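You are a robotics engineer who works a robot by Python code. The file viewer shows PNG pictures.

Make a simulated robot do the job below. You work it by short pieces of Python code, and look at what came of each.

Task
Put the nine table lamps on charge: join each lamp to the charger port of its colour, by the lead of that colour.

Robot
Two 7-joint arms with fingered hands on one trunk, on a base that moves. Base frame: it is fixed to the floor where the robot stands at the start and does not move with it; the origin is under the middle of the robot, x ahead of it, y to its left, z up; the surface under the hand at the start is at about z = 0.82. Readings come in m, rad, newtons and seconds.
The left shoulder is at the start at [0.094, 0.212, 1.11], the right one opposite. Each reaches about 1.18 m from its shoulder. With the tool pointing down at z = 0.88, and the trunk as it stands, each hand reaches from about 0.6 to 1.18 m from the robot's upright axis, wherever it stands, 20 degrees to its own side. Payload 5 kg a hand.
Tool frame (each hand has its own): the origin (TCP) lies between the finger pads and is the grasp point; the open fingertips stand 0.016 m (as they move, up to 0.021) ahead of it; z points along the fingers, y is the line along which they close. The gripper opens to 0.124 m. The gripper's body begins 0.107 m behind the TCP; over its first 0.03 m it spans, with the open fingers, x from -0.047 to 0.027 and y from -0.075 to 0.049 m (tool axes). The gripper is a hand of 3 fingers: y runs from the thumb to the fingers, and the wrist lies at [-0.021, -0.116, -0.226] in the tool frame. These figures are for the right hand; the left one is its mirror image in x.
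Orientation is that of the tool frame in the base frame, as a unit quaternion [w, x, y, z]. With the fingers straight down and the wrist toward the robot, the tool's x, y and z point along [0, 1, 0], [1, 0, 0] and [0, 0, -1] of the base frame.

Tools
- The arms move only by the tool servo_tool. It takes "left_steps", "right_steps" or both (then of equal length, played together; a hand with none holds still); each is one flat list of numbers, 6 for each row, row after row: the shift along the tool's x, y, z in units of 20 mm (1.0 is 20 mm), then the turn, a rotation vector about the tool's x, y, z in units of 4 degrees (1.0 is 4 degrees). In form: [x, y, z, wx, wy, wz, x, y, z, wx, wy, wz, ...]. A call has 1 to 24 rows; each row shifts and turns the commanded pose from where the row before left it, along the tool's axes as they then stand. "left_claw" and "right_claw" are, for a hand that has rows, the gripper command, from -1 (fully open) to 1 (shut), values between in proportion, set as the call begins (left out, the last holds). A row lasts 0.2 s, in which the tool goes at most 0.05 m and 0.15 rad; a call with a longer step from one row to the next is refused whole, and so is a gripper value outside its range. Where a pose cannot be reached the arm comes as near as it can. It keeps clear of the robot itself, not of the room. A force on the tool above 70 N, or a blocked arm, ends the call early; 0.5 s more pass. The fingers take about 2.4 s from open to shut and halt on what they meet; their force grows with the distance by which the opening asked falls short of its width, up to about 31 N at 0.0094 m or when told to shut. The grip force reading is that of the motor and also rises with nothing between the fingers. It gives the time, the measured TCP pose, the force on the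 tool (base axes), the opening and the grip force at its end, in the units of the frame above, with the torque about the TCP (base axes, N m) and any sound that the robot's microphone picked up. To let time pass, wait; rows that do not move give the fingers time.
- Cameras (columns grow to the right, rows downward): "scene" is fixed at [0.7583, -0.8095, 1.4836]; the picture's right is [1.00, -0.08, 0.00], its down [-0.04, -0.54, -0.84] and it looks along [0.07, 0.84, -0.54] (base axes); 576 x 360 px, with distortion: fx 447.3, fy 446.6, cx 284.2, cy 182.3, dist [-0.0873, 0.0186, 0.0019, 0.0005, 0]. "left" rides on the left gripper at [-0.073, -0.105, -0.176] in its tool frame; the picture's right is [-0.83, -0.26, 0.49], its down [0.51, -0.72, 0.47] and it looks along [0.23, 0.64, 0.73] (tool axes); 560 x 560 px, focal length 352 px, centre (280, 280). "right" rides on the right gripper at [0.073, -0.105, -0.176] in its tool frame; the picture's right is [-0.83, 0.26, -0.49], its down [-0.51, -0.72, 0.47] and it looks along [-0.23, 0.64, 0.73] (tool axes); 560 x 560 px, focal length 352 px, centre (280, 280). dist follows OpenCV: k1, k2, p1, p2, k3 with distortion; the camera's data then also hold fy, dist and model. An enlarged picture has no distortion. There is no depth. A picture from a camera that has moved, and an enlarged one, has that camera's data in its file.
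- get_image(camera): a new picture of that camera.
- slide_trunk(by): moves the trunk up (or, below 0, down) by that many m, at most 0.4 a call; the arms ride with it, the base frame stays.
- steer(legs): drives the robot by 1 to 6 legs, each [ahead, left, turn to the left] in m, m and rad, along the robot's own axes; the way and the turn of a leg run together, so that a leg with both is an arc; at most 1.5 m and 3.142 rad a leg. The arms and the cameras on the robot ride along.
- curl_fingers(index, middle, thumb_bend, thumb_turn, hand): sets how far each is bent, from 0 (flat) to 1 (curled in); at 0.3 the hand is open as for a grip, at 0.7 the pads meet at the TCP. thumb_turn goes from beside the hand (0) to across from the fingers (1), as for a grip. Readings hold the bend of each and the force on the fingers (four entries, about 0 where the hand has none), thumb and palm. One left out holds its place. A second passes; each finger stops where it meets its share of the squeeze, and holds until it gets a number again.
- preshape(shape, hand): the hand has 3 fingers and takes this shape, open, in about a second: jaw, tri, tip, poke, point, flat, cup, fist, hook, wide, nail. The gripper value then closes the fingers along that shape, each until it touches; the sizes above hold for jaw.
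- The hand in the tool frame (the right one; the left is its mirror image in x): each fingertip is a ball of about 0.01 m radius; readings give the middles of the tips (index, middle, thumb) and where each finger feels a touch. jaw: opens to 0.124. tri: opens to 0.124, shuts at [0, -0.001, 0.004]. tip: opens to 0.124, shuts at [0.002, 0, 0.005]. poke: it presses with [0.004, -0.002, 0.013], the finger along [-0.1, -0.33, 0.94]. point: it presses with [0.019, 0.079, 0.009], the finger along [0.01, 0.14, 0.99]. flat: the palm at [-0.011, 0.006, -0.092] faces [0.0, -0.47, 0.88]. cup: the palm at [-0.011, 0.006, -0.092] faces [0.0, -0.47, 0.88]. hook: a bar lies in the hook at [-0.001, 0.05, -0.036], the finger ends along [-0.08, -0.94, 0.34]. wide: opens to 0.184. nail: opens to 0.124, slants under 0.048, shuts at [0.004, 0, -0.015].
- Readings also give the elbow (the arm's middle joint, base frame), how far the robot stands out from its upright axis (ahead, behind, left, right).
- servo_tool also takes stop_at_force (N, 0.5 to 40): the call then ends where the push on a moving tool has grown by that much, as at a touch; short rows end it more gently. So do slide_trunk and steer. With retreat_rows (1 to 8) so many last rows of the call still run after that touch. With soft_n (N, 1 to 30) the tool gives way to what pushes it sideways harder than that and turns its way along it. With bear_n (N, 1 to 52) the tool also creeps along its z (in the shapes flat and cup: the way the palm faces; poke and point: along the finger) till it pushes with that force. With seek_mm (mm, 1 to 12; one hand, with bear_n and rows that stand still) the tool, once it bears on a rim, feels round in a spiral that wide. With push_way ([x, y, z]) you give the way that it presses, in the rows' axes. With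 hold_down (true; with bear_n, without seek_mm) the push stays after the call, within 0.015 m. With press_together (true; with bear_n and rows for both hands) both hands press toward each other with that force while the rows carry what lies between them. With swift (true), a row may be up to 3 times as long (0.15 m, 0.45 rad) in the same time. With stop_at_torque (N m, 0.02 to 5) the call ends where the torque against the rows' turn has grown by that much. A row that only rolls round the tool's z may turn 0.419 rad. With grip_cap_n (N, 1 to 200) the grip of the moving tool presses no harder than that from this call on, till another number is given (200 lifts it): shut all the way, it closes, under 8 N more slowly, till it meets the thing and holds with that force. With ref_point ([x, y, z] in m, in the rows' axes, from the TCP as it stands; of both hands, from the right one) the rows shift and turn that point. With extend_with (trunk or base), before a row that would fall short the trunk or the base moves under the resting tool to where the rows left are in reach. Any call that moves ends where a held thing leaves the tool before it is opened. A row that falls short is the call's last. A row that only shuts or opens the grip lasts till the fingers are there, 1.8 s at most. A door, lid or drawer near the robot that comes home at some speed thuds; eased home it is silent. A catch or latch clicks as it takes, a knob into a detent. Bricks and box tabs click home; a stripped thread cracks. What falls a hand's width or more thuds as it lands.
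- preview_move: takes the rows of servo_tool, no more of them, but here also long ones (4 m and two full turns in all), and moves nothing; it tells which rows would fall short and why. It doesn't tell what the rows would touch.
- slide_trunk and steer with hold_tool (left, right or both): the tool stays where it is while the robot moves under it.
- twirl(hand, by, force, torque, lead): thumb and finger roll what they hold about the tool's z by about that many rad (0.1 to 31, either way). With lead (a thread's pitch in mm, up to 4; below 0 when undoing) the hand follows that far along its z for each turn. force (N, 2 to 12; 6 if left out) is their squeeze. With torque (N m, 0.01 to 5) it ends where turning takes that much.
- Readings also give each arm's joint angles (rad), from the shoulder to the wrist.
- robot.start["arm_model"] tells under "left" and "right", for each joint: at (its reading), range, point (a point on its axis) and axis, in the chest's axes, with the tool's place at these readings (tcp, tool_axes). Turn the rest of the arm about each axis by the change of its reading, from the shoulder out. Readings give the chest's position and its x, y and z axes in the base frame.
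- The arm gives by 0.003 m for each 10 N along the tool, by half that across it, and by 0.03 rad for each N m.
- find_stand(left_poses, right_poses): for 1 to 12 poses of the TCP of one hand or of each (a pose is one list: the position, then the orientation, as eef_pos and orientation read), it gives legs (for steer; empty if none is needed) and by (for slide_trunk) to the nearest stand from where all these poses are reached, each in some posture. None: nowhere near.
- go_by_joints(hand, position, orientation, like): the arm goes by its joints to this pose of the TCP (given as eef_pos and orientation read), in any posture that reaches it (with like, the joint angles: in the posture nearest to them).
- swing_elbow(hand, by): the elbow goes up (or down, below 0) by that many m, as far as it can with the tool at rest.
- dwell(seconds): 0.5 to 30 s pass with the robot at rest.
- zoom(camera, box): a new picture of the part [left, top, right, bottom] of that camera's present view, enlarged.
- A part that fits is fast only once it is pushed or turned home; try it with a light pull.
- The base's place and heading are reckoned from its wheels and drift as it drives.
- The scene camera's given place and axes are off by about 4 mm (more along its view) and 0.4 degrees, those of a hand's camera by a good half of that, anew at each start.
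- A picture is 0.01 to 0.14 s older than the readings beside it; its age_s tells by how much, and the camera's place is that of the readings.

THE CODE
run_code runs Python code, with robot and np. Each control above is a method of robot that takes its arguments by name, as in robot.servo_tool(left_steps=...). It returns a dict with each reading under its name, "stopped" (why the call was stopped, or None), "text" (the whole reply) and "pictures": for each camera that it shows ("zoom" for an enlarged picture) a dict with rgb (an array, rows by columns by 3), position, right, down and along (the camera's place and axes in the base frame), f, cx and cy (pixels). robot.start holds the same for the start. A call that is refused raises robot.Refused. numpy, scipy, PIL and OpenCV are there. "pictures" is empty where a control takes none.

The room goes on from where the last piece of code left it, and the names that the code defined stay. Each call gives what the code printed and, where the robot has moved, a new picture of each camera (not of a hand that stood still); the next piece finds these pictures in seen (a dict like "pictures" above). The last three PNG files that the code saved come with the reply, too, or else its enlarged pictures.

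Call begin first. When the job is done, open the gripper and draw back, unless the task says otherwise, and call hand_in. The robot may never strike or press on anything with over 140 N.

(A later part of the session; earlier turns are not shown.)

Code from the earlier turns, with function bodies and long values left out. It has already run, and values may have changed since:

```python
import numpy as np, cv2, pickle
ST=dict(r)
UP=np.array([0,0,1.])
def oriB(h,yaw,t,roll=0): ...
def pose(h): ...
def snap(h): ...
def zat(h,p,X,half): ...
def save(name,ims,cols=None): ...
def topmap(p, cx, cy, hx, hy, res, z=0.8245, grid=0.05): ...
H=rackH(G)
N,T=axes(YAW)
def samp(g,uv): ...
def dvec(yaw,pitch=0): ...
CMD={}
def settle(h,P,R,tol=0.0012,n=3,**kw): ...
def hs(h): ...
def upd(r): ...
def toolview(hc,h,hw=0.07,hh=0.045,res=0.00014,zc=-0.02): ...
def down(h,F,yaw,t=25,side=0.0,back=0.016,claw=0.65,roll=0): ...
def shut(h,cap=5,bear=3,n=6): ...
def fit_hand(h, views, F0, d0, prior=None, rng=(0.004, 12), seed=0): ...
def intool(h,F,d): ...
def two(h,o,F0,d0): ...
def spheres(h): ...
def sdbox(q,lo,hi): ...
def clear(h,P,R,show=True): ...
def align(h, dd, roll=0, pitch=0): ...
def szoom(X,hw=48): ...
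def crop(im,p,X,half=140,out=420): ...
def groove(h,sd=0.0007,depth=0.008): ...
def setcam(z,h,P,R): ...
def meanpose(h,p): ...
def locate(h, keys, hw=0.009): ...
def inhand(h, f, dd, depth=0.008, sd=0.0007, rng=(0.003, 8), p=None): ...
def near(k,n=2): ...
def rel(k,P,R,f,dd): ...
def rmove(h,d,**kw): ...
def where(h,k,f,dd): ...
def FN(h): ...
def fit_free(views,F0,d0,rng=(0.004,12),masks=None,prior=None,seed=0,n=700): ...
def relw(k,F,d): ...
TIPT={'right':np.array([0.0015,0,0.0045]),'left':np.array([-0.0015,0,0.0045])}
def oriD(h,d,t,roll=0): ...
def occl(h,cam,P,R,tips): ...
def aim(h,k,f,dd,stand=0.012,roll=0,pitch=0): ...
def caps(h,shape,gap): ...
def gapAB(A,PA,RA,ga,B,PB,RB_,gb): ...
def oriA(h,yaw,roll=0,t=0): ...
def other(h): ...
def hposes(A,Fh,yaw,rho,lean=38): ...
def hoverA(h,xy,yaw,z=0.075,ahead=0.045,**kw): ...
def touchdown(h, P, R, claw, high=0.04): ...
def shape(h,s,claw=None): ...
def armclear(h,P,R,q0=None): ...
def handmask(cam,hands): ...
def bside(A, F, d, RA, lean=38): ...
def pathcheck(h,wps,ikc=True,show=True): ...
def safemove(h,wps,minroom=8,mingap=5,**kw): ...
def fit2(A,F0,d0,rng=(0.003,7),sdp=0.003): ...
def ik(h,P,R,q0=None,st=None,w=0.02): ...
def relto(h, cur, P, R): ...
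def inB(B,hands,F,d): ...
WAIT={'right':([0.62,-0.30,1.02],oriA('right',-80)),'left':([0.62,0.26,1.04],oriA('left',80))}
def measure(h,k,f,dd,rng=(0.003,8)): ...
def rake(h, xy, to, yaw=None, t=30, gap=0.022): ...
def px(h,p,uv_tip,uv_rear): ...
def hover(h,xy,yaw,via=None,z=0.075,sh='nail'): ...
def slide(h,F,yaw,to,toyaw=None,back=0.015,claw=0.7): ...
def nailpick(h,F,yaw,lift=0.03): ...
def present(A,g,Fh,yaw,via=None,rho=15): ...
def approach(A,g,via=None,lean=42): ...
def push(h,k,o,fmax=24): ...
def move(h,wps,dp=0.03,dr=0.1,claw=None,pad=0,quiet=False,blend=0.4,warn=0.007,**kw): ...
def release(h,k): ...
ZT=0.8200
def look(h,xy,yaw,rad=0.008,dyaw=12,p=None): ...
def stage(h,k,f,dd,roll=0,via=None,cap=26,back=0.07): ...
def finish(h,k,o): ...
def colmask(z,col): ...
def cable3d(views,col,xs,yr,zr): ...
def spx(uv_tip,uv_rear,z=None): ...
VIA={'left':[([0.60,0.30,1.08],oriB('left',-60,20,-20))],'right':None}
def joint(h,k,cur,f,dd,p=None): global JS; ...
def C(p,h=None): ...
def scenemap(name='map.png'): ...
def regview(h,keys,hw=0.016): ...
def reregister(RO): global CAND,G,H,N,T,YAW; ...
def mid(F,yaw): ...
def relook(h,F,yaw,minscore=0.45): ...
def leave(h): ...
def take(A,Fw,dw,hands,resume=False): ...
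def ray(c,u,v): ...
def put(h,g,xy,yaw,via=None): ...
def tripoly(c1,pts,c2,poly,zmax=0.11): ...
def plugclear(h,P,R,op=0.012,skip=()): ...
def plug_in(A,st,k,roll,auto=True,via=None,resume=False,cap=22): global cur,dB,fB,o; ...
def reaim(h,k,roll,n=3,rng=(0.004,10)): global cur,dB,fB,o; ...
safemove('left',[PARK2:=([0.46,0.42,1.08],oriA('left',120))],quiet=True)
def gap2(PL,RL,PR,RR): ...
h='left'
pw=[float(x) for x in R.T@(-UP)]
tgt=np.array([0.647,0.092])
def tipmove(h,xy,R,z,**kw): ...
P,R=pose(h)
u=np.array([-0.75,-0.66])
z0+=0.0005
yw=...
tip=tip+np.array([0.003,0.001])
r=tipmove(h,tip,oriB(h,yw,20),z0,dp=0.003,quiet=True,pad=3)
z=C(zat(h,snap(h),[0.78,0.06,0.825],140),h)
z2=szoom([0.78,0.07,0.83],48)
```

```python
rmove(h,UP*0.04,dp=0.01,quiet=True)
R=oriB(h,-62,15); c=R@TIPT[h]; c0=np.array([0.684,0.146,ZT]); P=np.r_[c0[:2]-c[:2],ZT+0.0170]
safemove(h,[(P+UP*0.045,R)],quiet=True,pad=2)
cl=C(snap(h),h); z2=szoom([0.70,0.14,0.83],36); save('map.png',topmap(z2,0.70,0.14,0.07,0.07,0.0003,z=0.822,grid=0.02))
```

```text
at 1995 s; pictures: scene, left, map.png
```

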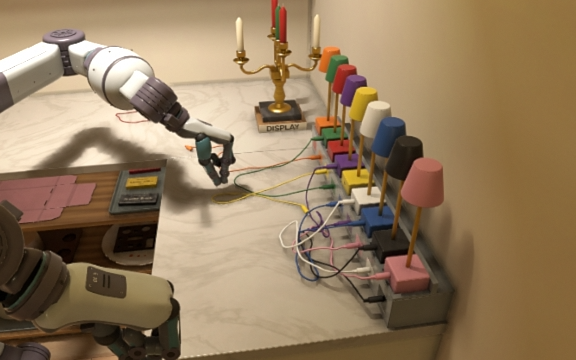

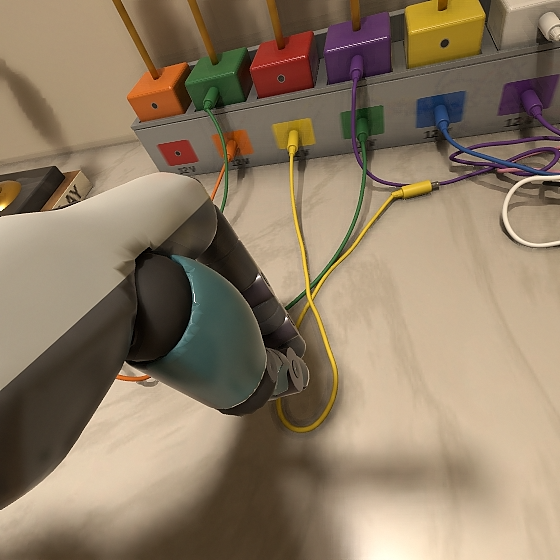

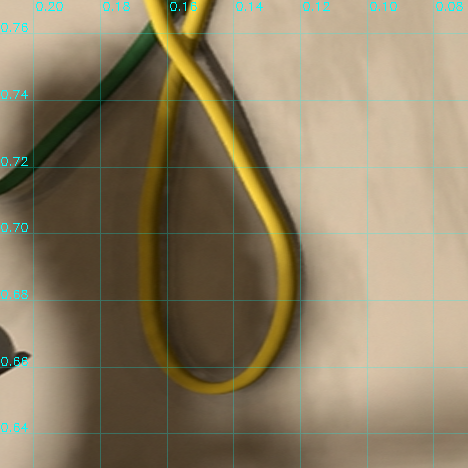

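```python
r=touchdown(h,P,R,1.0); hs(h)
pw=[float(x) for x in R.T@(-UP)]
r=upd(robot.servo_tool(left_steps=[0]*6*4,bear_n=2.0,push_way=pw)); CMD[h]=pose(h); print(pose(h)[0]); hs(h)
step=np.r_[u/np.linalg.norm(u),0]*0.005
r=rmove(h,step*3,dp=0.003,quiet=True,pad=2,blend=0); print(pose(h)[0],r.get('left_mean force'))
for i in range(9):
    r=rmove(h,step,dp=0.003,quiet=True,pad=3,blend=0,warn=0.012); Fm=np.array(r['left_mean force']); print(i,pose(h)[0],Fm)
    if np.hypot(Fm[0],Fm[1])>8.0: break
z=C(zat(h,snap(h),[0.78,0.06,0.825],140),h); save('a.png',z['rgb']); z2=szoom([0.78,0.07,0.83],48); save('map.png',topmap(z2,0.77,0.06,0.12,0.12,0.0004))
```

```text
down: off plan [ 1.3 -0.3 -0.1] touch None
left open 0.0003 grip 3.5 ff [0.1, 0.1, 0.0, 0.1, 0.0, 0.0] tips [-0.0044, 0.0044, 0.005] [0.0007, -0.0119, 0.0039] touch None F [0.2, -0.1, -0.4]
[0.6841 0.1481 0.8367]
left open 0.0003 grip 3.9 ff [0.0, 0.0, 0.1, 0.0, 0.0, 0.0] tips [-0.0044, 0.0044, 0.005] [0.0007, -0.0119, 0.0039] touch None F [-0.13, 0.04, 1.87]
[0.6733 0.1385 0.8365] [0.51, 1.5, 3.15]
0 [0.6697 0.1361 0.8371] [2.89 1.74 2.77]
1 [0.6653 0.1324 0.8371] [2.15 0.95 1.68]
2 [0.663  0.1296 0.8364] [2.67 0.9  1.47]
3 [0.6591 0.1266 0.8382] [4.83 2.27 2.52]
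4 [0.6561 0.1227 0.8374] [6.3  2.41 2.58]
5 [0.6523 0.1194 0.8375] [3.7  2.08 2.23]
6 [0.6493 0.1154 0.8372] [3.83 2.17 2.31]
7 [0.6443 0.1104 0.8385] [0.52 0.27 0.27]
8 [0.6402 0.1071 0.8387] [ 0.15 -0.02 -0.13]
at 2019 s; pictures: scene, left, a.png, map.png
```

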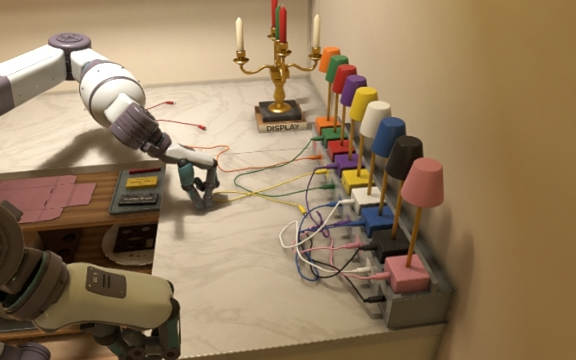

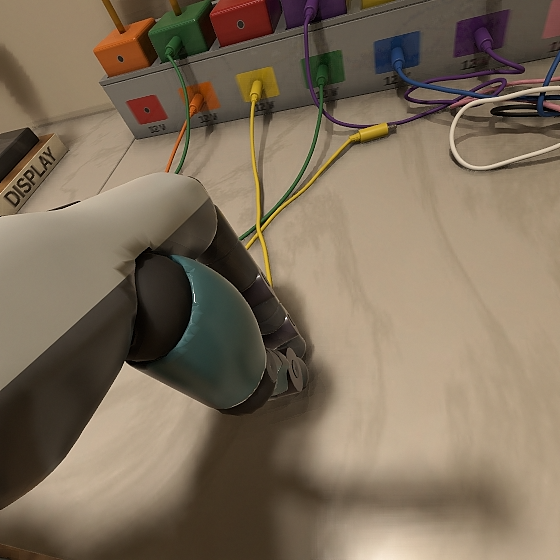

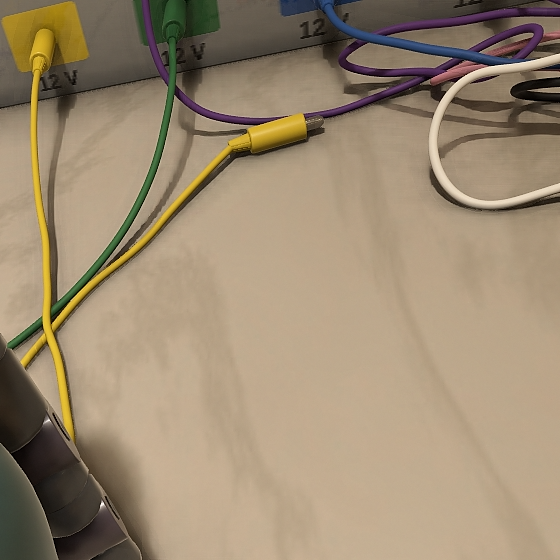

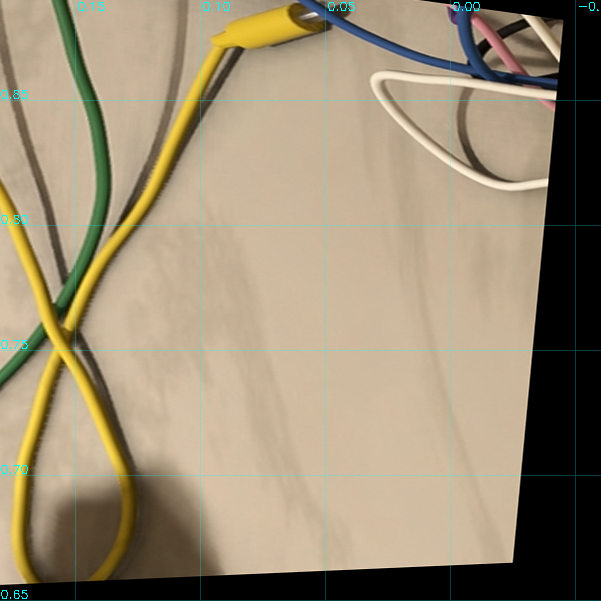

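```python
rmove('left',UP*0.06,dp=0.012,quiet=True); safemove('left',[([0.56,0.30,1.04],oriB('left',-75,8)),PARK2],quiet=True,claw=0.6)
h='right'; xy,yaw=(0.881,0.075),-73
for yw in (-73,-60,-50,-40):
    R=oriA(h,yw); P=np.r_[xy,ZT+0.022]; print(yw,[c for c in clear(h,P,R,False) if c[2]!='table'][:2],plugclear(h,P,R,0.008))
safemove(h,[([0.72,-0.1,1.0],oriA(h,-70)),([0.855,0.03,0.93],oriA(h,-52))],quiet=True,pad=3,claw=0.86); print(ST['right_joint angles']); hs(h)
F,yaw,s,im=look(h,xy,yaw,rad=0.008,dyaw=15); save('c.png',im)
```

```text
-73 [(16, 'pip', 'rack'), (22, 'pip', 'base')] (np.float64(0.0143), 'M1', 'Pblue')
-60 [(23, 'pip', 'rack'), (26, 'mpip', 'rack')] (np.float64(0.0118), 'I2', 'Lpurple')
-50 [(27, 'mpip', 'rack'), (29, 'pip', 'rack')] (np.float64(0.0122), 'I2', 'Lpurple')
-40 [(30, 'mpip', 'rack'), (36, 'mpip', 'base')] (np.float64(0.0129), 'M2', 'Lpurple')
[2.251, 0.202, -1.548, 1.367, -1.861, 1.058, -2.553]
right open 0.0095 grip 0.1 ff [0.0, 0.0, 0.1, 0.1, 0.0, 0.0] tips [0.0022, 0.0135, 0.0047] [-0.0004, -0.0156, 0.0028] touch None F [0.23, 0.35, -0.01]
plug front [0.883  0.0563 0.8259] yaw -73.8 score 0.90
at 2031 s; pictures: scene, right, left, c.png
```

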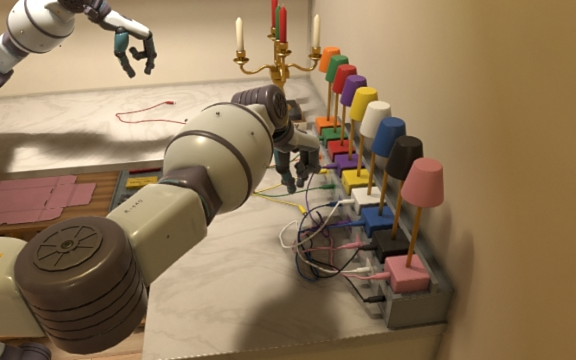

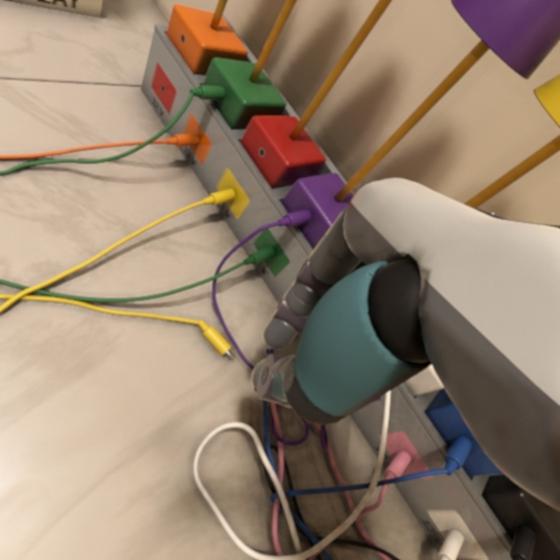

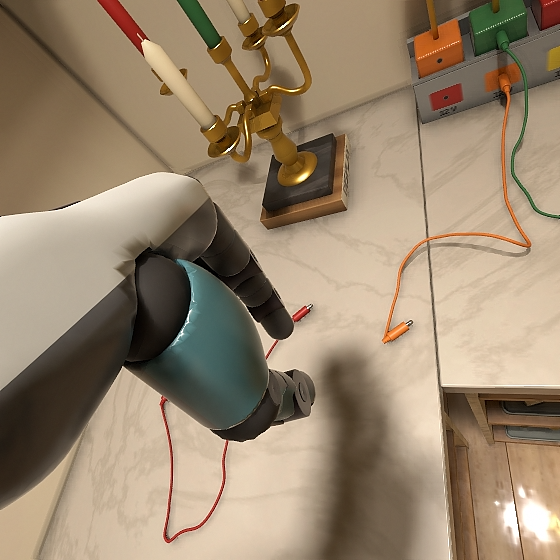

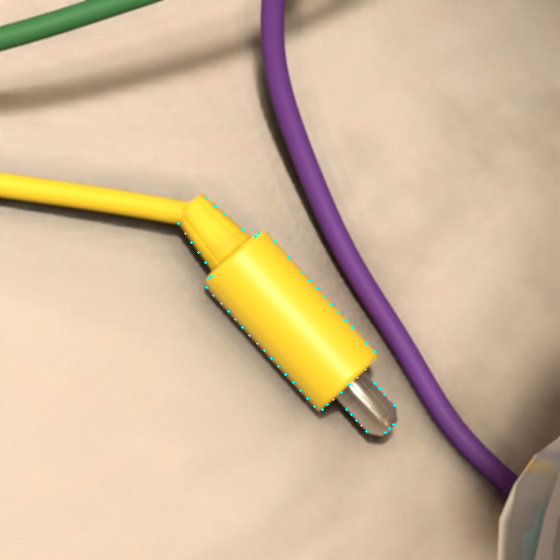

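```python
R=oriA(h,-66); tp=np.array(ST['right_fingertips']); c=(tp[0]+tp[2])/2
Xc=F-dvec(yaw)*0.016; P=Xc-R@np.array([c[0],c[1],0]); P[2]=ZT+0.022
print([plugclear(h,P+UP*dz,R,0.008) for dz in (0,0.02,0.04,0.06)])
safemove(h,[(P+UP*0.05-np.array([0.012,0,0]),R),(P+UP*0.018,R)],dp=0.008,quiet=True,pad=1,stop_at_force=3); settle(h,P+UP*0.015,R)
r=move(h,[(P-UP*0.005,R)],dp=0.0015,stop_at_force=2,quiet=True); print(r['stopped'] is not None,pose(h)[0]-P); hs(h)
pw=[float(x) for x in R.T@(-UP)]
r=upd(robot.servo_tool(right_steps=[0]*6*3,bear_n=2.5,push_way=pw)); CMD[h]=pose(h); print(pose(h)[0]-P); hs(h)
i1=zat(h,snap(h),Xc,55)['rgb']
r=rmove(h,np.array([-0.028,-0.012,0]),dp=0.004,bear_n=2.5,push_way=pw,pad=2); hs(h)
save('a.png',[i1,zat(h,snap(h),Xc-[0.028,0.012,0],70)['rgb']])
```

```text
[(np.float64(0.0156), 'M1', 'Pblue'), (np.float64(0.0167), 'I2', 'Lpurple'), (np.float64(0.019), 'I1', 'Lpurple'), (np.float64(0.0263), 'I1', 'Lpurple')]
True [ 0.0006 -0.0004 -0.0045]
right open 0.0096 grip 0.1 ff [0.0, 0.1, 0.0, 0.0, 0.0, 0.1] tips [0.0022, 0.0135, 0.0047] [-0.0004, -0.0156, 0.0028] touch None F [0.2, -0.2, 1.8]
[ 0.0006 -0.0003 -0.0045]
right open 0.0061 grip 0.0 ff [0.2, 0.1, 0.0, 0.0, 0.0, 0.0] tips [0.0029, 0.0135, 0.0064] [-0.0004, -0.0156, 0.0028] touch None F [0.12, 0.32, 1.96]
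right at [0.8506 0.0589 0.8354] err [-1.8 -0.  -2.1] rot [-0.   0.2 -0.1] F [0.71, 0.08, 2.33] stop  q [ 2.18  0.12 -1.65  1.35 -2.08  1.08 -2.17] elb [ 0.57 -0.41  1.09]
right open 0.0086 grip 0.2 ff [2.9, 0.1, 0.1, 0.0, 0.0, 0.0] tips [0.0026, 0.0144, 0.0053] [-0.0004, -0.0156, 0.0028] touch [[0.0057, 0.0163, 0.0156], None, None] F [0.71, 0.08, 2.33]
at 2044 s; pictures: scene, right, a.png
```

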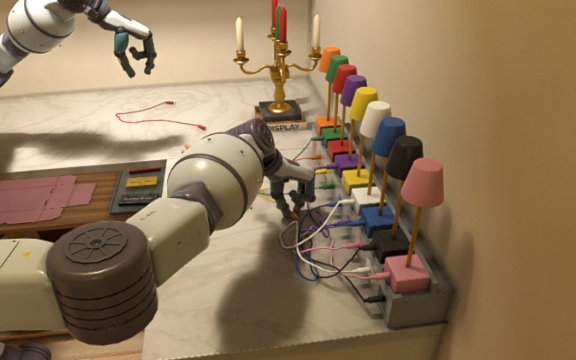

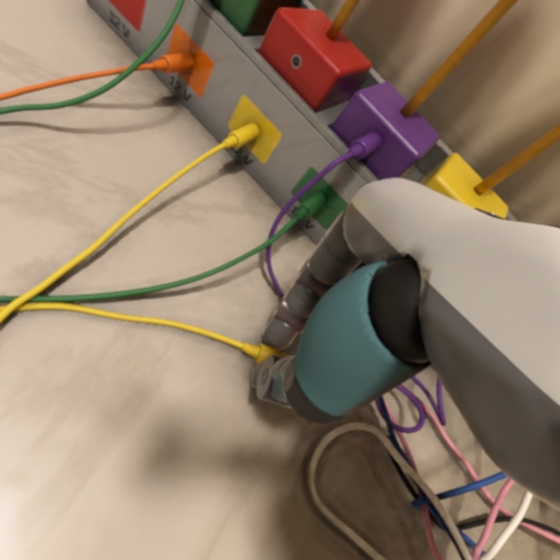

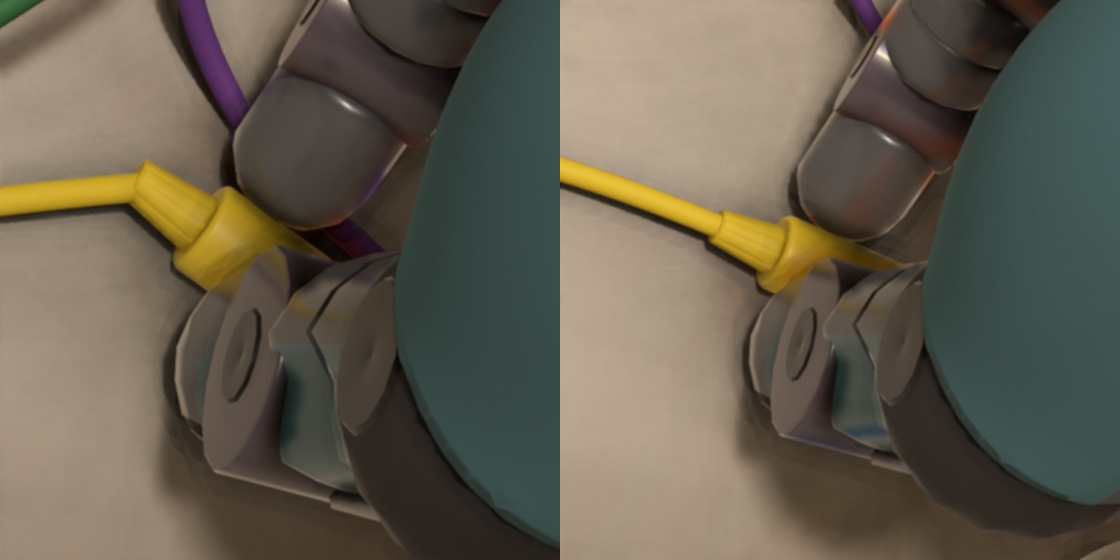

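```python
r=shut(h,cap=4,bear=2,n=2); zz=pose(h)[0][2]+0.0015
r=move(h,[(pose(h)[0]+UP*0.0015,None),([0.795,0.03,zz],oriA(h,-75)),([0.725,-0.055,zz],oriA(h,-100))],dp=0.012,dr=0.1,quiet=True); hs(h)
upd(robot.servo_tool(right_steps=[0]*6,right_claw=0.68)); rmove(h,UP*0.045,dp=0.012,quiet=True)
safemove(h,[([0.68,-0.2,1.0],oriA(h,-90)),WAIT[h]],quiet=True); scenemap()
```

```text
None [0.8508 0.0587 0.8358]
right open 0.001 grip 4.4 ff [5.0, 0.0, 0.0, 0.0, 4.2, 0.0] tips [0.0031, 0.0105, 0.0068] [0.0, -0.0142, 0.0043] touch [[0.0019, 0.0038, 0.0087], None, [0.0008, -0.0066, 0.0077]] F [1.27, 0.22, 3.57]
right open 0.0043 grip 3.9 ff [3.1, 0.0, 0.1, 0.1, 3.1, 0.1] tips [0.0032, 0.0108, 0.0047] [-0.0001, -0.0138, 0.0026] touch [[0.0018, 0.0041, 0.0088], None, [0.0016, -0.0065, 0.0081]] F [0.2, 0.3, 0.2]
at 2055 s; pictures: scene, right, map.png
```

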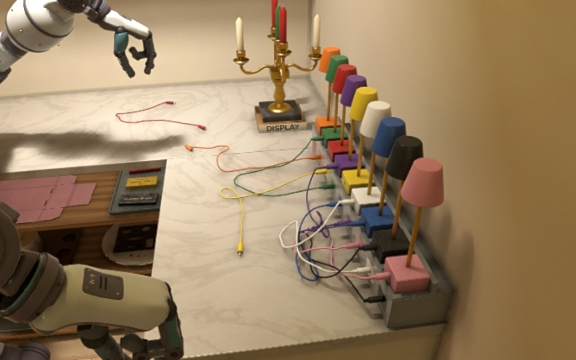

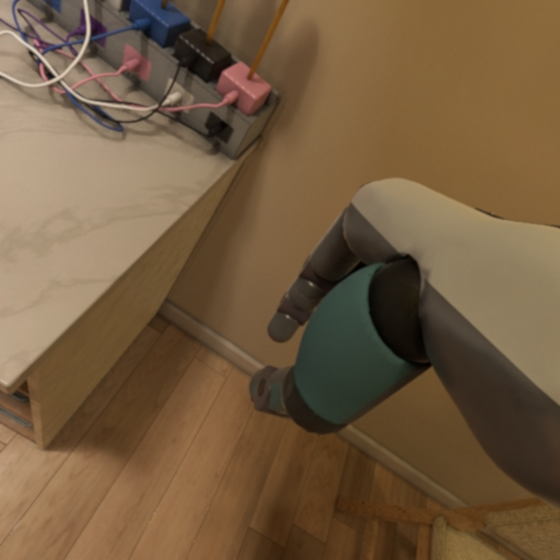

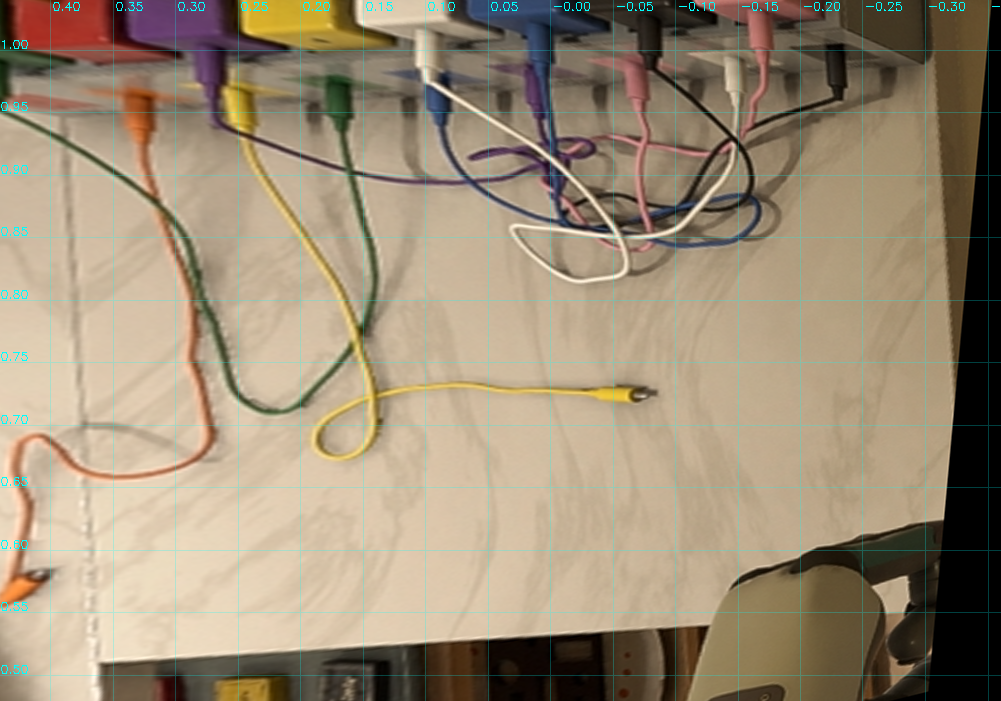

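```python
A,B='right','left'; xy,yaw=(0.725,-0.057),-88
hover(A,xy,yaw); F,yaw,s,im=look(A,xy,yaw,dyaw=12); save('c.png',im)
if s>0.45:
    g=nailpick(A,F,yaw); present(A,g,[0.755,-0.075,0.935],-55)
    st=approach(A,g,via=VIA[B]); inB(B,st[2],st[0],st[1])
```

```text
q [2.22, 0.44, -1.595, 1.937, -2.185, 1.489, -1.648]
plug front [ 0.7249 -0.0695  0.8259] yaw -92.9 score 0.90
down: off plan [-0.7  1.3 -0.5] touch [[0.0104, 0.0161, -0.0058], None, None]
None [ 0.7252 -0.0669  0.814 ]
right open 0.0069 grip 4.6 ff [6.3, 0.0, 0.0, 0.0, 4.1, 0.1] tips [0.0068, 0.0116, -0.0155] [0.0032, -0.0154, -0.0166] touch [[0.0068, 0.0061, -0.0103], None, [0.0031, -0.0071, -0.0144]] F [0.29, -0.39, 3.17]
right open 0.0047 grip 12.6 ff [9.7, 0.0, 0.0, 0.0, 9.4, 0.0] tips [0.0068, 0.0116, -0.0155] [0.0025, -0.0138, -0.0172] touch [[0.0043, 0.0037, -0.012], None, [0.0034, -0.0072, -0.0146]] F [0.5, -1.1, -0.5]
right open 0.0047 grip 11.7 ff [9.7, 0.0, 0.0, 0.0, 9.3, 0.0] tips [0.0068, 0.0116, -0.0155] [0.0025, -0.0138, -0.0172] touch [[0.0042, 0.0036, -0.0118], None, [0.0028, -0.0075, -0.014]] F [-0.3, 0.6, -1.0]
two-view fit 1.73 shift in A axes [ 0.7  0.1 -3.2] dir [-0.997  0.062 -0.049]
two-view fit 1.56 shift in A axes [0.6 0.4 0.7] dir [-0.995  0.068 -0.071]
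for B: back 19.7 across 0.1 outward -0.3
at 2085 s; pictures: scene, right, left, c.png, a.png
```

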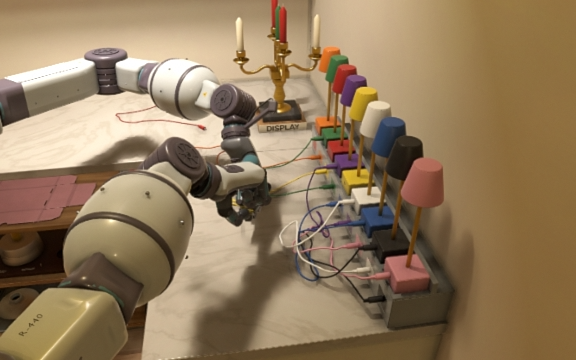

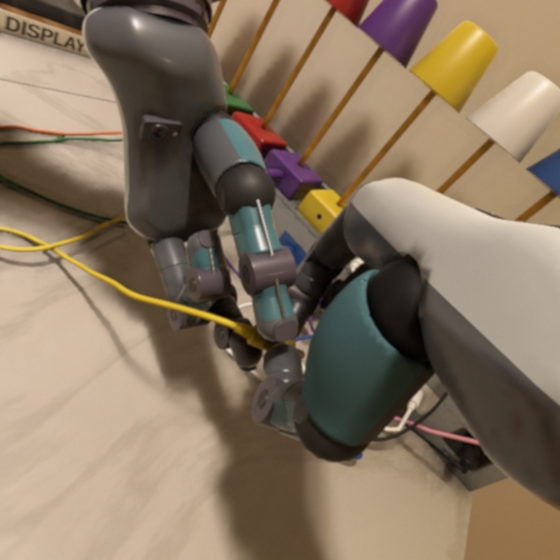

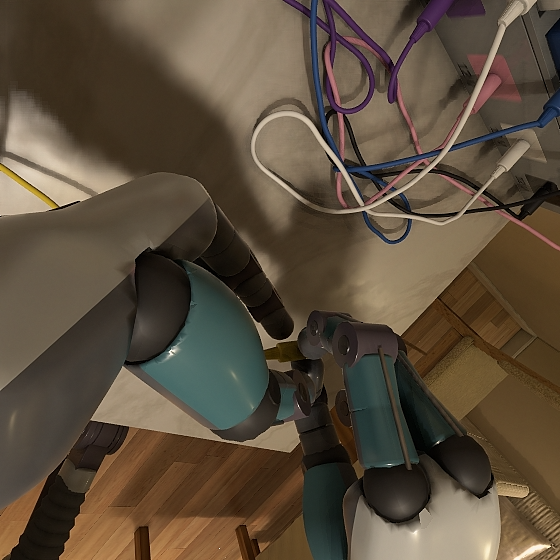

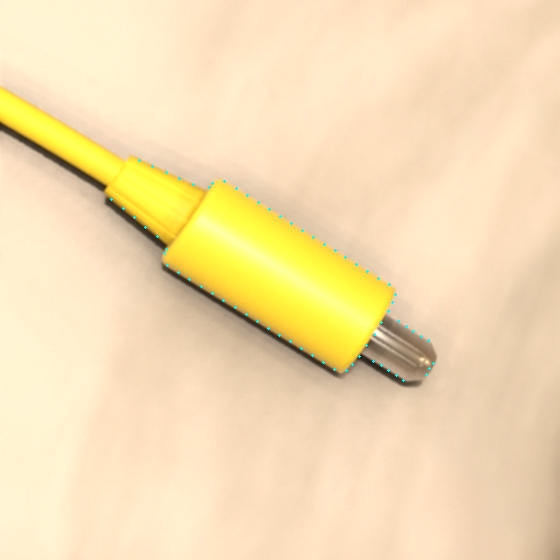

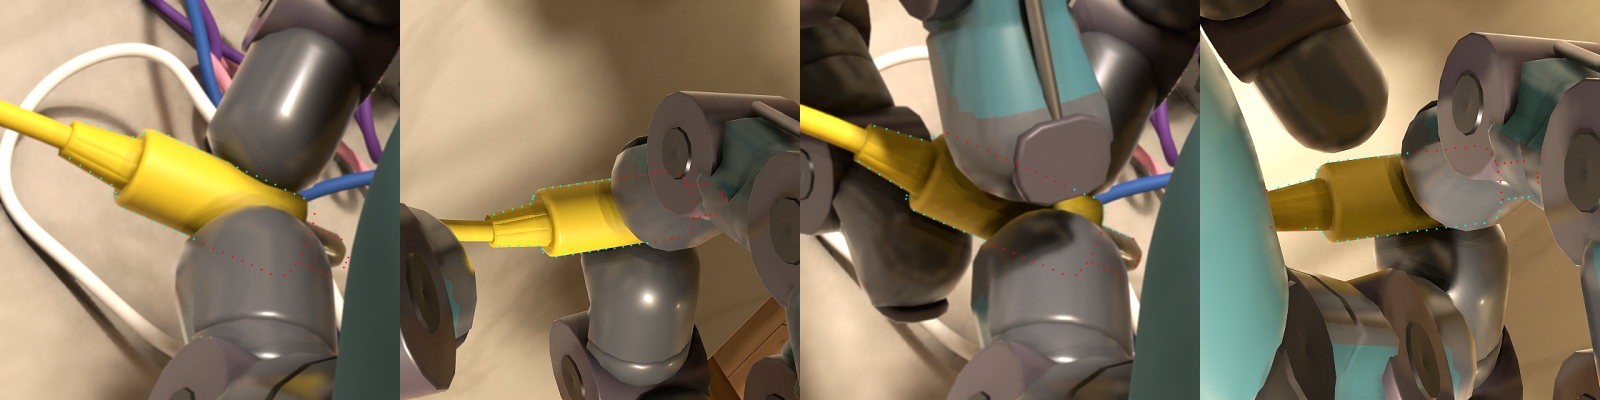

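```python
k='Lyellow'
if plug_in(A,st,k,-15): leave(B)
```

```text
for B: back 19.7 across 0.1 outward -0.3
left open 0.0045 grip 5.8 ff [6.6, 0.0, 0.0, 0.0, 5.8, 0.0] tips [-0.0031, 0.0139, 0.0063] [0.0003, -0.0132, 0.0043] touch [[-0.0035, 0.0065, 0.0042], None, [-0.0009, -0.0052, 0.0032]] F [0.05, 0.15, -0.04]
left open 0.0044 grip 14.4 ff [13.6, 0.1, 0.0, 0.0, 13.6, 0.0] tips [-0.0043, 0.0141, 0.0064] [-0.0009, -0.0132, 0.0035] touch [[-0.003, 0.0069, 0.0054], None, [-0.0021, -0.0049, 0.0048]] F [0.1, 0.7, -0.5]
fit 0.80 in tool: front [-0.017  -0.002   0.0175] dir [-0.7577 -0.1084  0.6436] lean 40.3 side -6.2 back 19.3 off [ 0.2 -0.3  0.2]
clear [(21, 'thk', 'base'), (24, 'dip', 'base'), (27, 'dip', 'rack'), (40, 'pip', 'base')] [(86, 'mpip', 'table')]
left open 0.0048 grip 22.3 ff [22.0, 0.0, 0.0, 0.0, 21.5, 0.0] tips [-0.0029, 0.0131, 0.0053] [-0.0007, -0.0127, 0.0029] touch [[-0.0033, 0.0065, 0.0047], None, [-0.0009, -0.0053, 0.0026]] F [-0.01, 0.34, -0.08]
sockets ['Lred', 'Lyellow'] shift [ 0.2  1.  -0.2] res 0.2
fit 0.86 in tool: front [-0.0171 -0.0029  0.0162] dir [-0.792  -0.1368  0.595 ] lean 36.9 side -7.9 back 19.8 off [ 0.3 -0.4  0.3]
pin tip (in,left,up) mm [-13.9   1.7   2.5] yaw -0.7 pitch 3.6
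joint fit 1.46, scene points 31 moved in tool [0.6 1.2 2.2] pin tip (in,left,up) mm [-13.    2.4   0.1] yaw -0.8 pitch 2.9
sockets ['Lred', 'Lyellow'] shift [1.  0.9 0. ] res 0.2
fit 0.87 in tool: front [-0.0171 -0.0029  0.0163] dir [-0.7864 -0.1328  0.6033] lean 37.5 side -7.6 back 19.8 off [ 0.3 -0.4  0.3]
pin tip (in,left,up) mm [-10.2  -0.6   1.6] yaw 0.3 pitch 0.3
joint fit 1.52, scene points 30 moved in tool [0.5 0.9 1.8] pin tip (in,left,up) mm [-9.6 -0.2 -0.3] yaw 0.0 pitch -0.1
q [2.342, 0.599, -1.819, 1.545, -2.075, 1.623, -0.127]
JS [ 1.5153 30.      0.002 ] angle 0.1 (20, 'thk', 'base')
!! heard snap
['3.7:1.4(0.3,-0.5)', '5.2:2.5(0.4,-0.3)', '5.5:3.5(-0.1,-0.1)', '7.0:5.5(-0.1,0.0)', '9.8:7.0(-0.6,-0.8)', '10.4:6.7(-0.1,-0.1)', '11.8:7.5(-1.1,-0.8)', '13.2:11.1(-0.5,-0.8)', '13.5:14.5(0.8,-2.4)'] ['snap']
left open 0.0047 grip 21.9 ff [22.9, 0.0, 0.0, 0.1, 21.5, 0.0] tips [-0.0025, 0.0132, 0.0059] [0.0002, -0.012, 0.0037] touch [[-0.0032, 0.0067, 0.0051], None, [-0.0013, -0.0041, 0.0026]] F [-14.53, -0.07, -2.43]
snap True
after easing [-2.  -0.3 -1. ]
at 2128 s; pictures: scene, right, left, b.png, a.png, map.png
```

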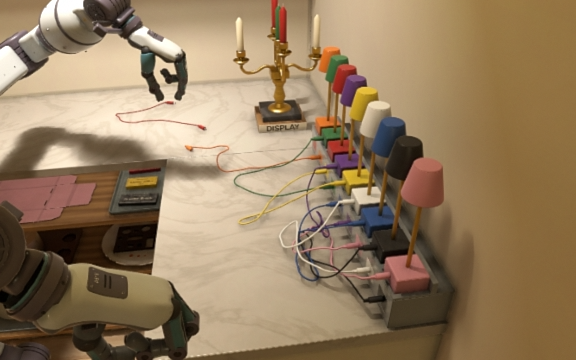

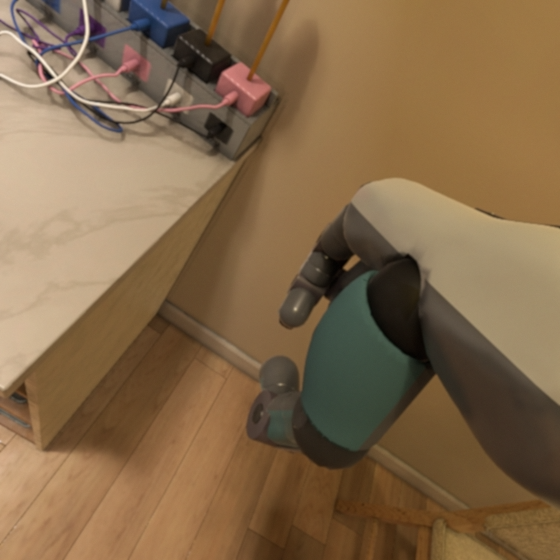

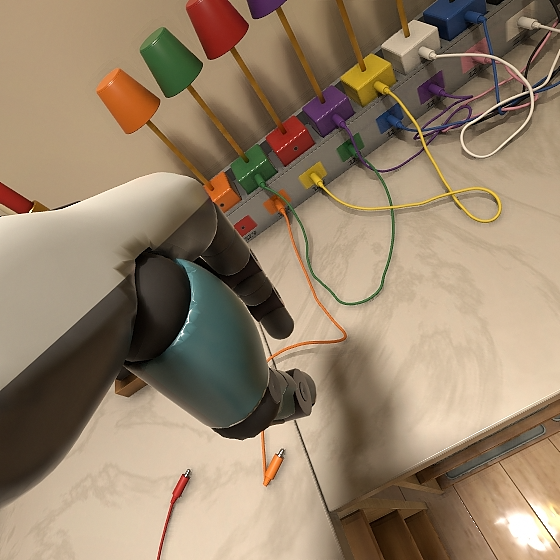

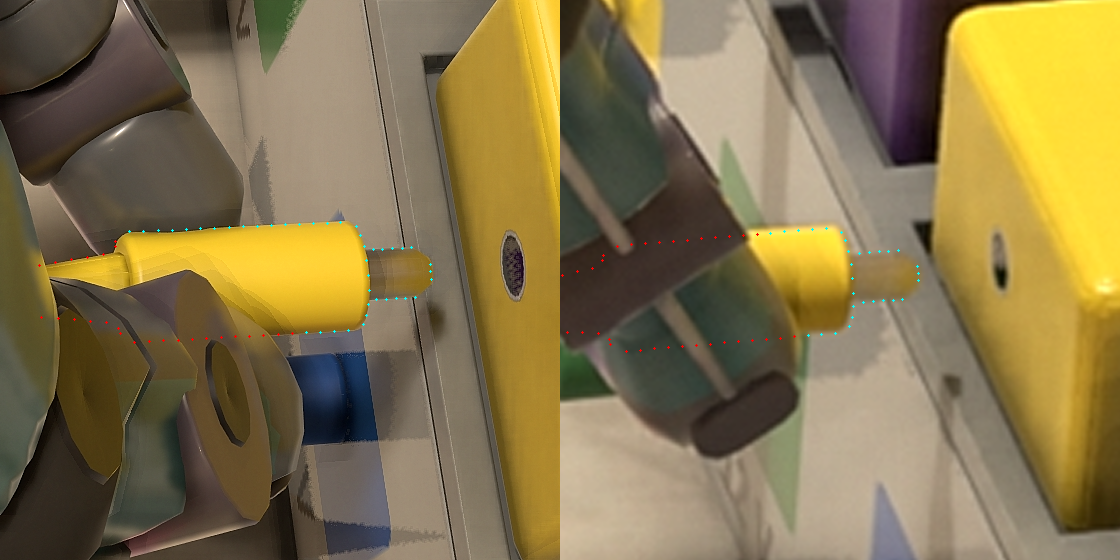

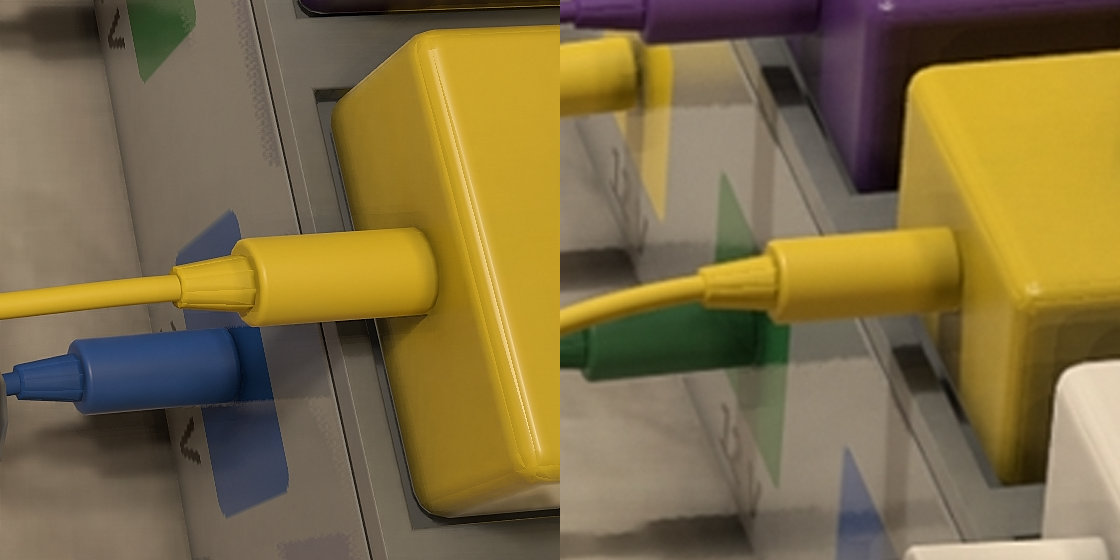

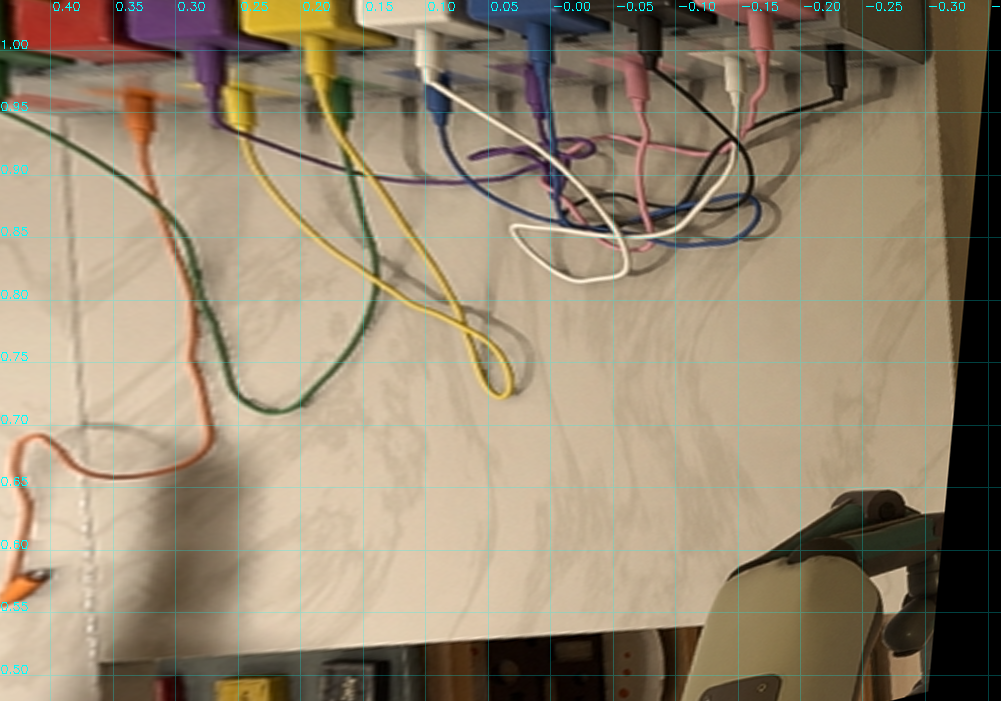

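```python
h='left'; k='Pyellow'; fS,dS=np.array([-0.0171,-0.0029,0.0163]),np.array([-0.7864,-0.1328,0.6033]); dS/=np.linalg.norm(dS)
P,R=aim(h,k,fS,dS,0.0,-14); PS=H[k]-R@fS
safemove(h,[([0.76,0.22,1.0],R),(PS-N*0.07+UP*0.055,R),(PS-N*0.035+UP*0.035,R)],quiet=True,pad=3,claw=0.6,dp=0.02)
p=snap(h); cur=meanpose(h,p); pc=setcam(p,h,*cur); z=setcam(zat(h,pc,H[k]-N*0.012,40),h,*cur); z2=szoom(H[k],24)
save('a.png',[z['rgb'],crop(z2['rgb'],z2,H[k]-N*0.012,130,560)])
```

```text
at 2135 s; pictures: scene, left, a.png
```

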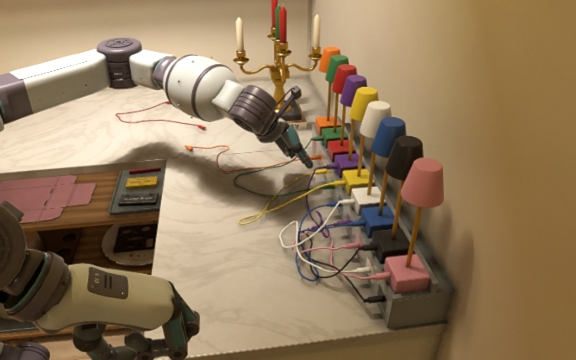

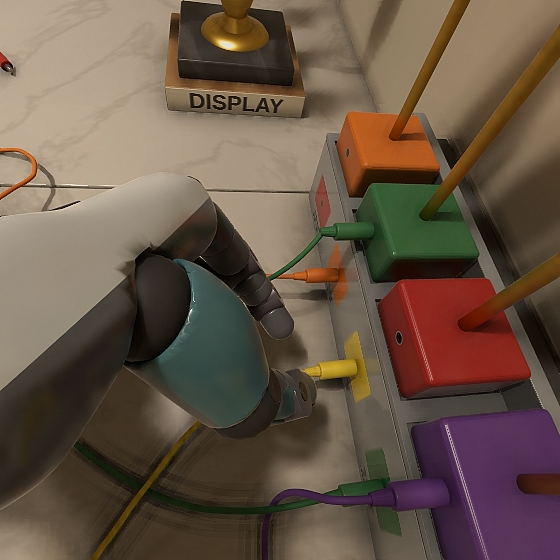

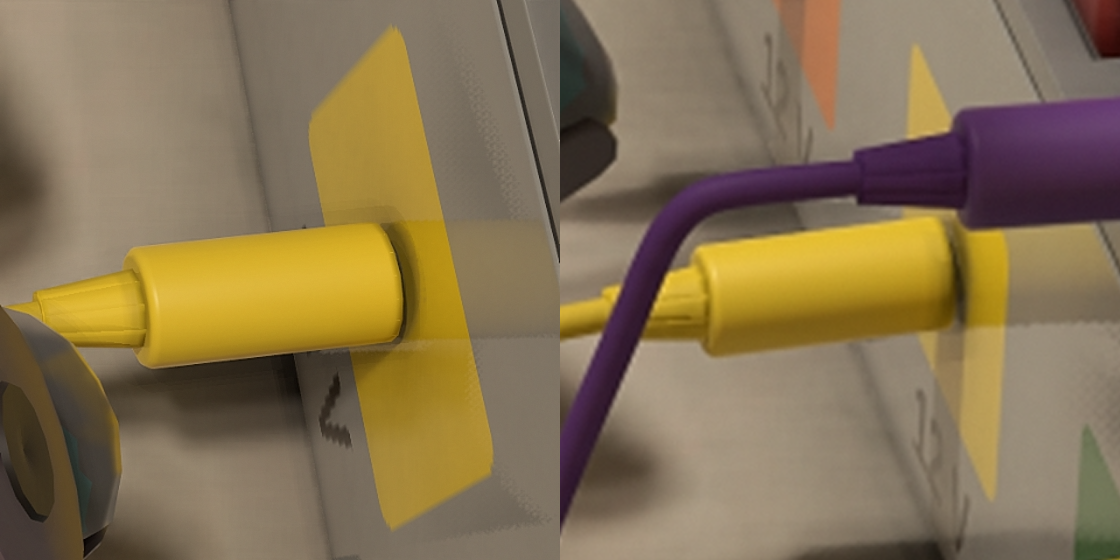

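```python
Pg=PS-N*0.0015-T*0.001
safemove(h,[(Pg-N*0.012+UP*0.026,R)],dp=0.008,quiet=True,pad=2,minroom=5)
(Pv,Rv),p,ims=locate(h,near(k)); Pc,Rc=relto(h,(Pv,Rv),Pg,R)
r=move(h,[(Pc,Rc)],dp=0.004,stop_at_force=3,pad=3,quiet=True,blend=0); print(r['stopped']); hs(h)
i1=zat(h,snap(h),H[k]-N*0.015,50)['rgb']
upd(robot.servo_tool(left_steps=[0]*6*4,left_claw=1.0,grip_cap_n=6)); hs(h)
save('a.png',[i1,zat(h,snap(h),H[k]-N*0.015,50)['rgb']])
```

```text
sockets ['Pred', 'Lorange', 'Lred'] shift [0.4 1.9 0.1] res 0.2
None
left open 0.0262 grip 0.0 ff [0.0, 0.0, 0.0, 0.0, 0.1, 0.1] tips [-0.0018, 0.0216, 0.0048] [-0.0003, -0.0232, 0.0031] touch None F [0.28, -0.08, -0.16]
left open 0.0053 grip 6.3 ff [6.3, 0.0, 0.0, 0.1, 4.8, 0.1] tips [-0.0035, 0.0131, 0.0058] [0.0004, -0.0146, 0.0044] touch [[-0.0028, 0.006, 0.0054], None, [-0.0022, -0.0062, 0.0032]] F [-0.13, 0.68, 0.23]
at 2141 s; pictures: scene, left, a.png
```

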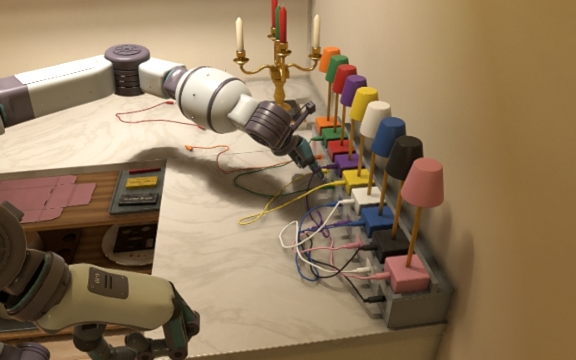

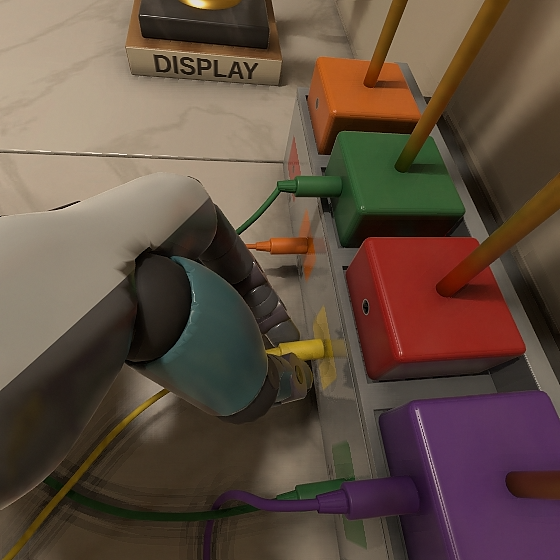

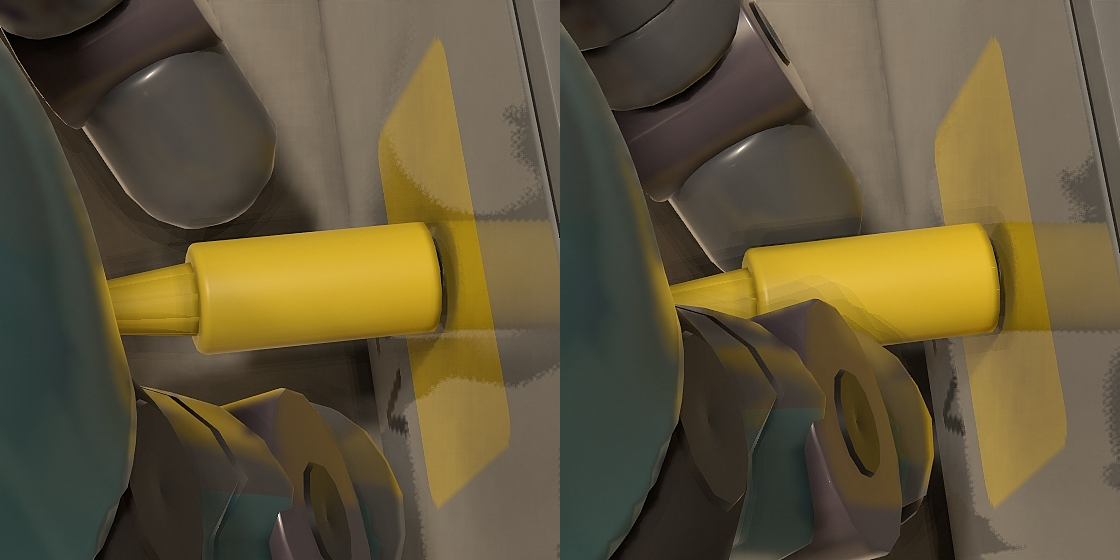

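```python
upd(robot.servo_tool(left_steps=[0]*6*3,left_claw=1.0,grip_cap_n=20)); hs(h); P0=pose(h)[0]
for i in range(8):
    Fv=FN(h); lat=np.clip(Fv[1:]/4000,-0.0006,0.0006)*(np.abs(Fv[1:])>0.8)
    r=rmove(h,N*0.0013+T*(lat[0]+(0.0004 if i<3 else 0))+UP*lat[1],dp=0.001,pad=3,quiet=True,blend=0,warn=0.012); Fv=FN(h); print('%.1f'%((pose(h)[0]-P0)@N*1000),Fv.round(1))
    if -Fv[0]>13 or r['stopped']: break
im=release(h,k); z2=szoom(H[k],24); save('a.png',[im,crop(z2['rgb'],z2,H[k]-N*0.012,130,560)])
```

```text
left open 0.0054 grip 9.4 ff [12.1, 0.0, 0.0, 0.1, 10.6, 0.0] tips [-0.0035, 0.0131, 0.0058] [-0.0013, -0.0142, 0.0034] touch [[-0.0031, 0.0061, 0.004], None, [-0.0025, -0.0055, 0.0022]] F [-0.22, 1.08, 0.13]
2.3 [-2.7  0.5  0.2]
1.1 [-7.5  3.1  0.1]
1.2 [-11.5   1.2   0.2]
1.0 [-12.2   0.4   0. ]
4.5 [-14.4  -0.2  -0.2]
after easing [-0.5 -1.1  0.4]
at 2156 s; pictures: scene, left, a.png
```

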